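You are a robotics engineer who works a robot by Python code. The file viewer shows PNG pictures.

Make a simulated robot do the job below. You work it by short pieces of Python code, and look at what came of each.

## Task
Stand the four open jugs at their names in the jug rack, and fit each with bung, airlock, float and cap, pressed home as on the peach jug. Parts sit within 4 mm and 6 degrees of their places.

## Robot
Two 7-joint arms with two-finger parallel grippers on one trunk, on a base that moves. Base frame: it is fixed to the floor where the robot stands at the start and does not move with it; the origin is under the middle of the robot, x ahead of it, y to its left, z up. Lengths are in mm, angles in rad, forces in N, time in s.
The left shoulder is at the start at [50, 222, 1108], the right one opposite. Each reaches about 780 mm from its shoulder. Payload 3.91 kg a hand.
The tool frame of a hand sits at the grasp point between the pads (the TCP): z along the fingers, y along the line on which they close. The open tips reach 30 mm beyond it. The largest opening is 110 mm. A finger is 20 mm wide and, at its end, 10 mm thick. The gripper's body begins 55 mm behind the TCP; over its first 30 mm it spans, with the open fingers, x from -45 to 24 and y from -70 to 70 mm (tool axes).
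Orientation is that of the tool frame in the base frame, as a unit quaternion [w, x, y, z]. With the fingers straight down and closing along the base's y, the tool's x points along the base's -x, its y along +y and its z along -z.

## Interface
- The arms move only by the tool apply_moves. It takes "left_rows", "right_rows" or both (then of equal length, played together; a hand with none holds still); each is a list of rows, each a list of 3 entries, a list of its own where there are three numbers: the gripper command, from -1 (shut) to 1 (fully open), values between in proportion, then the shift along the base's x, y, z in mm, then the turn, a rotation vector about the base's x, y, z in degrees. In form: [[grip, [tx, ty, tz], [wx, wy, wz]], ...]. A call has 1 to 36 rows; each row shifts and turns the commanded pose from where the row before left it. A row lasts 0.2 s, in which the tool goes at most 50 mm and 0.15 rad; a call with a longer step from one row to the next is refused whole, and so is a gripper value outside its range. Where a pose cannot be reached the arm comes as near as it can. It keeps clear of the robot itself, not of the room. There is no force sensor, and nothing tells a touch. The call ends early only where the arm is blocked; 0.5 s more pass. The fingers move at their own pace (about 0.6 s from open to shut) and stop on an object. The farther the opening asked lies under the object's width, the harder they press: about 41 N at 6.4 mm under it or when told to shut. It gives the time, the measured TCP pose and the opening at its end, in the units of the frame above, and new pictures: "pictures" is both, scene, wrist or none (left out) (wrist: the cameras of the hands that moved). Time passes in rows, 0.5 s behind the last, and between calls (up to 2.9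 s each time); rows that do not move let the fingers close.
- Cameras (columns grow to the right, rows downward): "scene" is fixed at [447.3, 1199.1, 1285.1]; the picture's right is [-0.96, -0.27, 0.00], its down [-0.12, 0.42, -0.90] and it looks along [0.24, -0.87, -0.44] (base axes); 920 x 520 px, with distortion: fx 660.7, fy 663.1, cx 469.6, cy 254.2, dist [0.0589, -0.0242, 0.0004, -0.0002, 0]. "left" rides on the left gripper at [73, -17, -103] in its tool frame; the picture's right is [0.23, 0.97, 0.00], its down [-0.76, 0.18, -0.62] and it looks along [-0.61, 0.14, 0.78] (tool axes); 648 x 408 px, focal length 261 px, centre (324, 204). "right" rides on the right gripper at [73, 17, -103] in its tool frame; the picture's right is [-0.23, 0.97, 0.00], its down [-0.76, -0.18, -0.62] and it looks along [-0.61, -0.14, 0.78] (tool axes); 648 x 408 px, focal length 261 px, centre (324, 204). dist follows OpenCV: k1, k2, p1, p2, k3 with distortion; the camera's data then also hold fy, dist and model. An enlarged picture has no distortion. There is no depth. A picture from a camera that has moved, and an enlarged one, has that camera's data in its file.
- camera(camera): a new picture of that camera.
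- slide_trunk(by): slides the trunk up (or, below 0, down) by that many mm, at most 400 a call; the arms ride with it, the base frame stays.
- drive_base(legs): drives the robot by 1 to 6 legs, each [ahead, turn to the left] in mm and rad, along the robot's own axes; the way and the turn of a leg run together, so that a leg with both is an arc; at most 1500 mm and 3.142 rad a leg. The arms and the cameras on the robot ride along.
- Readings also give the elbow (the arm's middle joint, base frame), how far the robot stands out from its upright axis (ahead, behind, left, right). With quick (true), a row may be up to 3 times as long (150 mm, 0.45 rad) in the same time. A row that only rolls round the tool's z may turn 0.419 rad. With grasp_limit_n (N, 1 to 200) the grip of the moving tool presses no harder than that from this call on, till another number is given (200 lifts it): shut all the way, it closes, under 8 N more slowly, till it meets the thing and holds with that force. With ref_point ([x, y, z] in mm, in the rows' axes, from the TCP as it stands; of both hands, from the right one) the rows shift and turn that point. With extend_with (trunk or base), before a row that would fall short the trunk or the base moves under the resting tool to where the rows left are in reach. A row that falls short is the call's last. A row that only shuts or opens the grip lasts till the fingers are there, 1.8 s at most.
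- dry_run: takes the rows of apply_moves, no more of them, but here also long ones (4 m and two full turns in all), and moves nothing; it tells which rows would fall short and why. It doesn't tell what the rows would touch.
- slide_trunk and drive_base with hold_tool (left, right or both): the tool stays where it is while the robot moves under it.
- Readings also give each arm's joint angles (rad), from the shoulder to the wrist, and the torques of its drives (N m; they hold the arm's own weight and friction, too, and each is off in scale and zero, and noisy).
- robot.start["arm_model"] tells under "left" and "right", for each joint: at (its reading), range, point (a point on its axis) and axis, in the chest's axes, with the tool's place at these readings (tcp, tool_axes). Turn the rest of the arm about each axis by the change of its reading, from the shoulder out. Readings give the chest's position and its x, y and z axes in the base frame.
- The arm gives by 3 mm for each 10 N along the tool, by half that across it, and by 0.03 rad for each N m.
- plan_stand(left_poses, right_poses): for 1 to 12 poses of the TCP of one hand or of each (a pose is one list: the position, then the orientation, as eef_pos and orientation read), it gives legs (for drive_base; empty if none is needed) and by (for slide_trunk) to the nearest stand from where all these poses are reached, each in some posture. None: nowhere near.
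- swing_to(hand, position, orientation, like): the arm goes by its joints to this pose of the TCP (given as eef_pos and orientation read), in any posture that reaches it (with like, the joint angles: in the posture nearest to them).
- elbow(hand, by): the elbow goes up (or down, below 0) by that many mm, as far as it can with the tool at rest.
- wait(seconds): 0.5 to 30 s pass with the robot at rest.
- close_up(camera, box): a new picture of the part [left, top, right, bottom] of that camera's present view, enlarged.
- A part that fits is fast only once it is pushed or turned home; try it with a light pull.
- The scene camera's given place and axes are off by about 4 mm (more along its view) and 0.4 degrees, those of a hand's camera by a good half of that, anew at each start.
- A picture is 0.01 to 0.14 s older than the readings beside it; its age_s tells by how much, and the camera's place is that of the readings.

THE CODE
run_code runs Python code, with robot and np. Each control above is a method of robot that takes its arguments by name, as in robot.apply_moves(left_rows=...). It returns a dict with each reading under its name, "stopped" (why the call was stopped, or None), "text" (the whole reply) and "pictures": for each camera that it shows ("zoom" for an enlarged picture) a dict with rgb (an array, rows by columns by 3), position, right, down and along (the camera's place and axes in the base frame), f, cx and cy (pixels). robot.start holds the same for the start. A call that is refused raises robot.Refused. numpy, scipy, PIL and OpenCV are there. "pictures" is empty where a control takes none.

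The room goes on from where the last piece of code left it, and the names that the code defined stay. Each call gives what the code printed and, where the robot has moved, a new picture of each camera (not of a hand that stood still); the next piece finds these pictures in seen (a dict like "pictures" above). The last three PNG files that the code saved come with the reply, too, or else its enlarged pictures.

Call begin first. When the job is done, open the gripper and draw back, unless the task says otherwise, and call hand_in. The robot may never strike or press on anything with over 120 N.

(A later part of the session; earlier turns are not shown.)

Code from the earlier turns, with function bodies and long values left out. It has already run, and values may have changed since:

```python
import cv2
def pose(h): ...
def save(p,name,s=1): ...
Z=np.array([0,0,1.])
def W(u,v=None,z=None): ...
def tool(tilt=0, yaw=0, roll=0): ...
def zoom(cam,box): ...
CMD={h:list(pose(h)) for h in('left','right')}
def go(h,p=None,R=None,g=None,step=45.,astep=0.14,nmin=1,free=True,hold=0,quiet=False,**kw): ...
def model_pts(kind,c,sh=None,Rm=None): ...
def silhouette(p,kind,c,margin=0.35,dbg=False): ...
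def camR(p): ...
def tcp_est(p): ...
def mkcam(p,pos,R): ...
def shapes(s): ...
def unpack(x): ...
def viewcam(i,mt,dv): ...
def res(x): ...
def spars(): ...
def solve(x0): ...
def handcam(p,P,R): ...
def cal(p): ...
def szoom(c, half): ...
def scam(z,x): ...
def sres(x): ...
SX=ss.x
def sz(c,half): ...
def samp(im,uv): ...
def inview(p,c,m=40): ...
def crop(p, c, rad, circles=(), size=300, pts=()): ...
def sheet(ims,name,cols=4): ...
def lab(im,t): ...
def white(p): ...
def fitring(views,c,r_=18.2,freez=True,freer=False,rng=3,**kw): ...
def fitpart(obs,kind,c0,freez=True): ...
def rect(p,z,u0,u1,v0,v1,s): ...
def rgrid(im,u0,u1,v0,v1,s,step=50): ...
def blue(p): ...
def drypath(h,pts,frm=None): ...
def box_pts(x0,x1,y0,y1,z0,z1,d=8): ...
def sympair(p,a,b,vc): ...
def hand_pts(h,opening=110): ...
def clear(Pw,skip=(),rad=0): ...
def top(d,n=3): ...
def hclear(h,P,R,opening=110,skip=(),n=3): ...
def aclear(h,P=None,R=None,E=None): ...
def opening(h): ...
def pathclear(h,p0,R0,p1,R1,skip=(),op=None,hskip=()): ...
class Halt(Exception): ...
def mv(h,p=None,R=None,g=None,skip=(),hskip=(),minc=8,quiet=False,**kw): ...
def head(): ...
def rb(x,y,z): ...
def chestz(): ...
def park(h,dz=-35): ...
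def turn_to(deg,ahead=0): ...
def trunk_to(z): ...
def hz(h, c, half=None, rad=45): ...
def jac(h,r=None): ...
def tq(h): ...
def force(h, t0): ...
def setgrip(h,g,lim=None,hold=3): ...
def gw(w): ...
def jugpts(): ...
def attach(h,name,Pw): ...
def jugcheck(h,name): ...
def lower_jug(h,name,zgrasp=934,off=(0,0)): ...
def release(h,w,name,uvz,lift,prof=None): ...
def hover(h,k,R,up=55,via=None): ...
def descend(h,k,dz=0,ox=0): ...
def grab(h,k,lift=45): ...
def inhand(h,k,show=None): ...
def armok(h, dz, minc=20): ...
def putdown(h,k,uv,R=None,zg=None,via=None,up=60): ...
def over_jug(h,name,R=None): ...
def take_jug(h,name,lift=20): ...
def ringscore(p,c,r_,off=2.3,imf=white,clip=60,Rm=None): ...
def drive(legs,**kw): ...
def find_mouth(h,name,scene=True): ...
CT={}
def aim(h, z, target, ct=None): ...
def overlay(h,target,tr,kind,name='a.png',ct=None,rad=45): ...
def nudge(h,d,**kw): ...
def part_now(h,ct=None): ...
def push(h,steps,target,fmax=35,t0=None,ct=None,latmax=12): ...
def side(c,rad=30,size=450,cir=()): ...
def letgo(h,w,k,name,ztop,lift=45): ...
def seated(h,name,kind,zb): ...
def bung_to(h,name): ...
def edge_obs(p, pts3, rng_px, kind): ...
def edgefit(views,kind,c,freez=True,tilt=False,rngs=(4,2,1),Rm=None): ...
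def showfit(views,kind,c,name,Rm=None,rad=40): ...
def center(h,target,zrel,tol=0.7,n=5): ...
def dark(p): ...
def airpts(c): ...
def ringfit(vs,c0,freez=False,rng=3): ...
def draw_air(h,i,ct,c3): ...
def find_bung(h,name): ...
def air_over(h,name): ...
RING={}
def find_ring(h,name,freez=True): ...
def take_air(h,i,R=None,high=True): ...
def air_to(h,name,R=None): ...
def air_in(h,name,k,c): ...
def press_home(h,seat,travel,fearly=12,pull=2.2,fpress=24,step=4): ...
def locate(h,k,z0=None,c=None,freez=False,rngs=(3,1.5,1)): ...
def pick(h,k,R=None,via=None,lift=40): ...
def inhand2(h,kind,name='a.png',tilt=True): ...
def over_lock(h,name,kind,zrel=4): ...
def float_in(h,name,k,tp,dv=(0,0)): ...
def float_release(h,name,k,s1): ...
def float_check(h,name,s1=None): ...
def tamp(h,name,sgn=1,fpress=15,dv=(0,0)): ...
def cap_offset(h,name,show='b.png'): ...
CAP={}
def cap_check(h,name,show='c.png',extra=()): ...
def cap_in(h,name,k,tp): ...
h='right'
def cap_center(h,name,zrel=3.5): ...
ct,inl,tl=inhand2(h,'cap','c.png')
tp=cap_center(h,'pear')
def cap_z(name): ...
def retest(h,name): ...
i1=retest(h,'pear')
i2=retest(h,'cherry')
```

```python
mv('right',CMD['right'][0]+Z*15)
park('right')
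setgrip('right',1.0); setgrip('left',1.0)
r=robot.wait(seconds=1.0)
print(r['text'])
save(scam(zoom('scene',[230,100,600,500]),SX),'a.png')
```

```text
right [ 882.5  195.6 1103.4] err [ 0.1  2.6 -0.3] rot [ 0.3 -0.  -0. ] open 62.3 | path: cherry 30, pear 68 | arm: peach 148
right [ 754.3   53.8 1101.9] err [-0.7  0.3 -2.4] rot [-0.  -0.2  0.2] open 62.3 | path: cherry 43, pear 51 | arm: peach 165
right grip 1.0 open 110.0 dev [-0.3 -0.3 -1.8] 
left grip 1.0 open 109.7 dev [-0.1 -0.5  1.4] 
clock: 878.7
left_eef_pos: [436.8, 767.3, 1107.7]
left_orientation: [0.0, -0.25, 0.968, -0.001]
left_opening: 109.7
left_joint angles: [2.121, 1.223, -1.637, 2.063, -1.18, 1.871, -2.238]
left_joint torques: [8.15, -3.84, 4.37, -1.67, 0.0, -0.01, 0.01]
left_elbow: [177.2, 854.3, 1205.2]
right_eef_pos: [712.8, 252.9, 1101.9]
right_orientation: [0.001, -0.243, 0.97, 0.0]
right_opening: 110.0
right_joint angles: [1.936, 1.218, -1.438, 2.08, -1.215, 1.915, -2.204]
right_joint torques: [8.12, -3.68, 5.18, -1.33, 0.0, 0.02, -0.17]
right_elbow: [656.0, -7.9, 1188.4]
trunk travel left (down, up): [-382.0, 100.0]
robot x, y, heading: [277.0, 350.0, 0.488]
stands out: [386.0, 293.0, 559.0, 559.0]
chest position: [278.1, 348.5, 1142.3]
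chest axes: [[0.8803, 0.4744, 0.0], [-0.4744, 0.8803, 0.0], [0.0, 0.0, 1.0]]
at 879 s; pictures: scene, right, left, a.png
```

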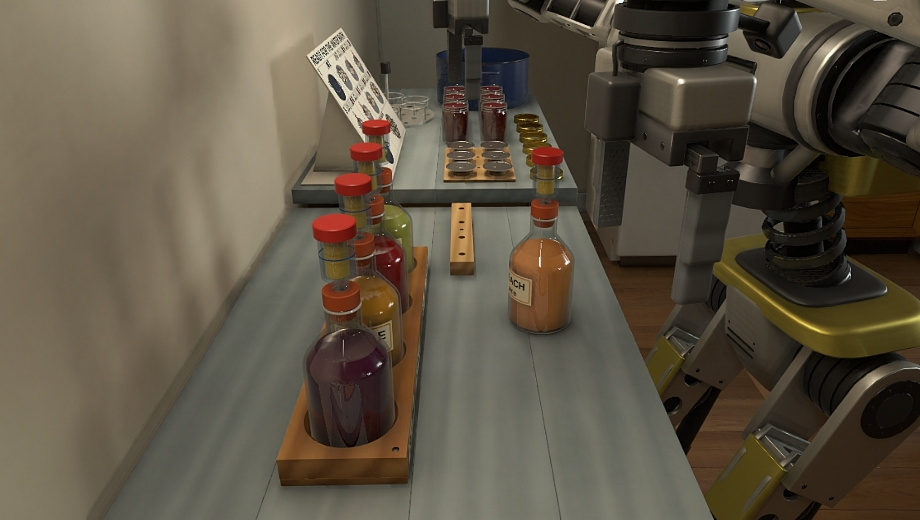

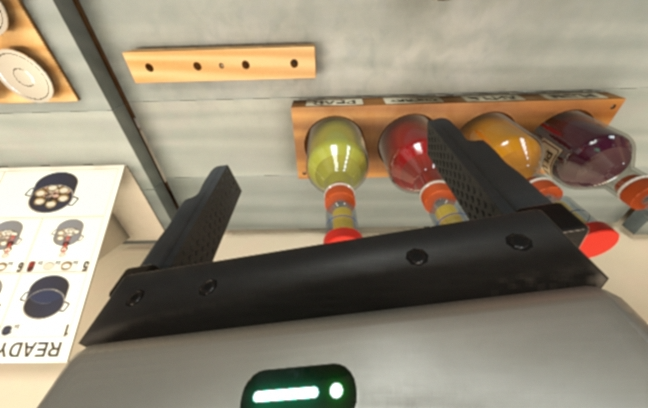

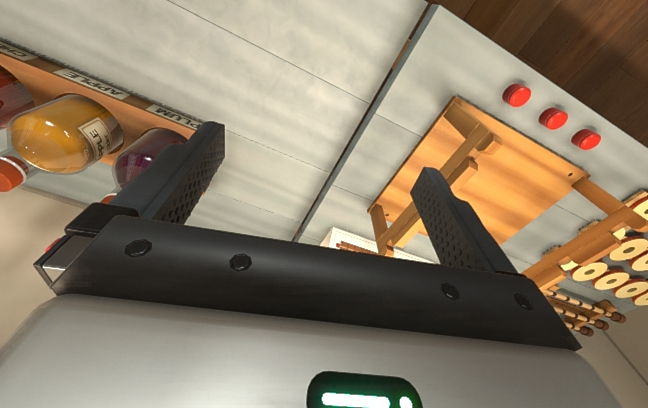

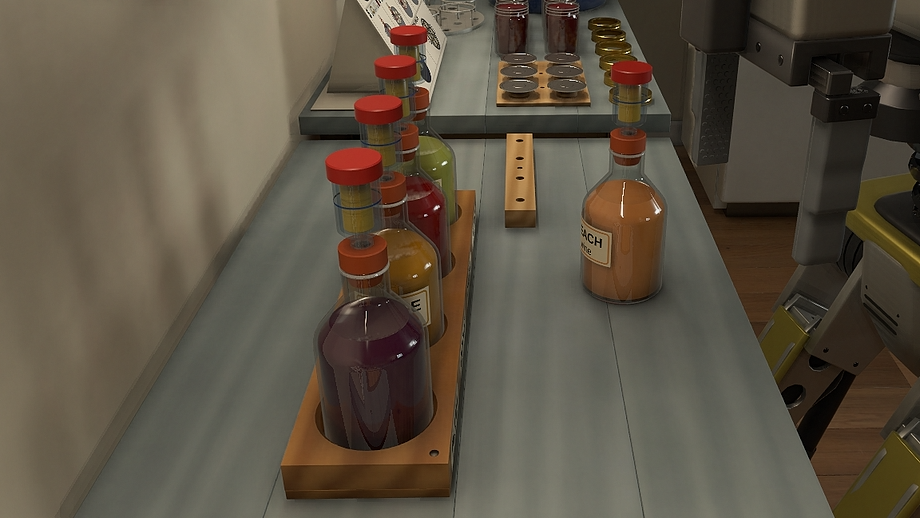

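Request:
hand_in()

```text
Handed in.
```

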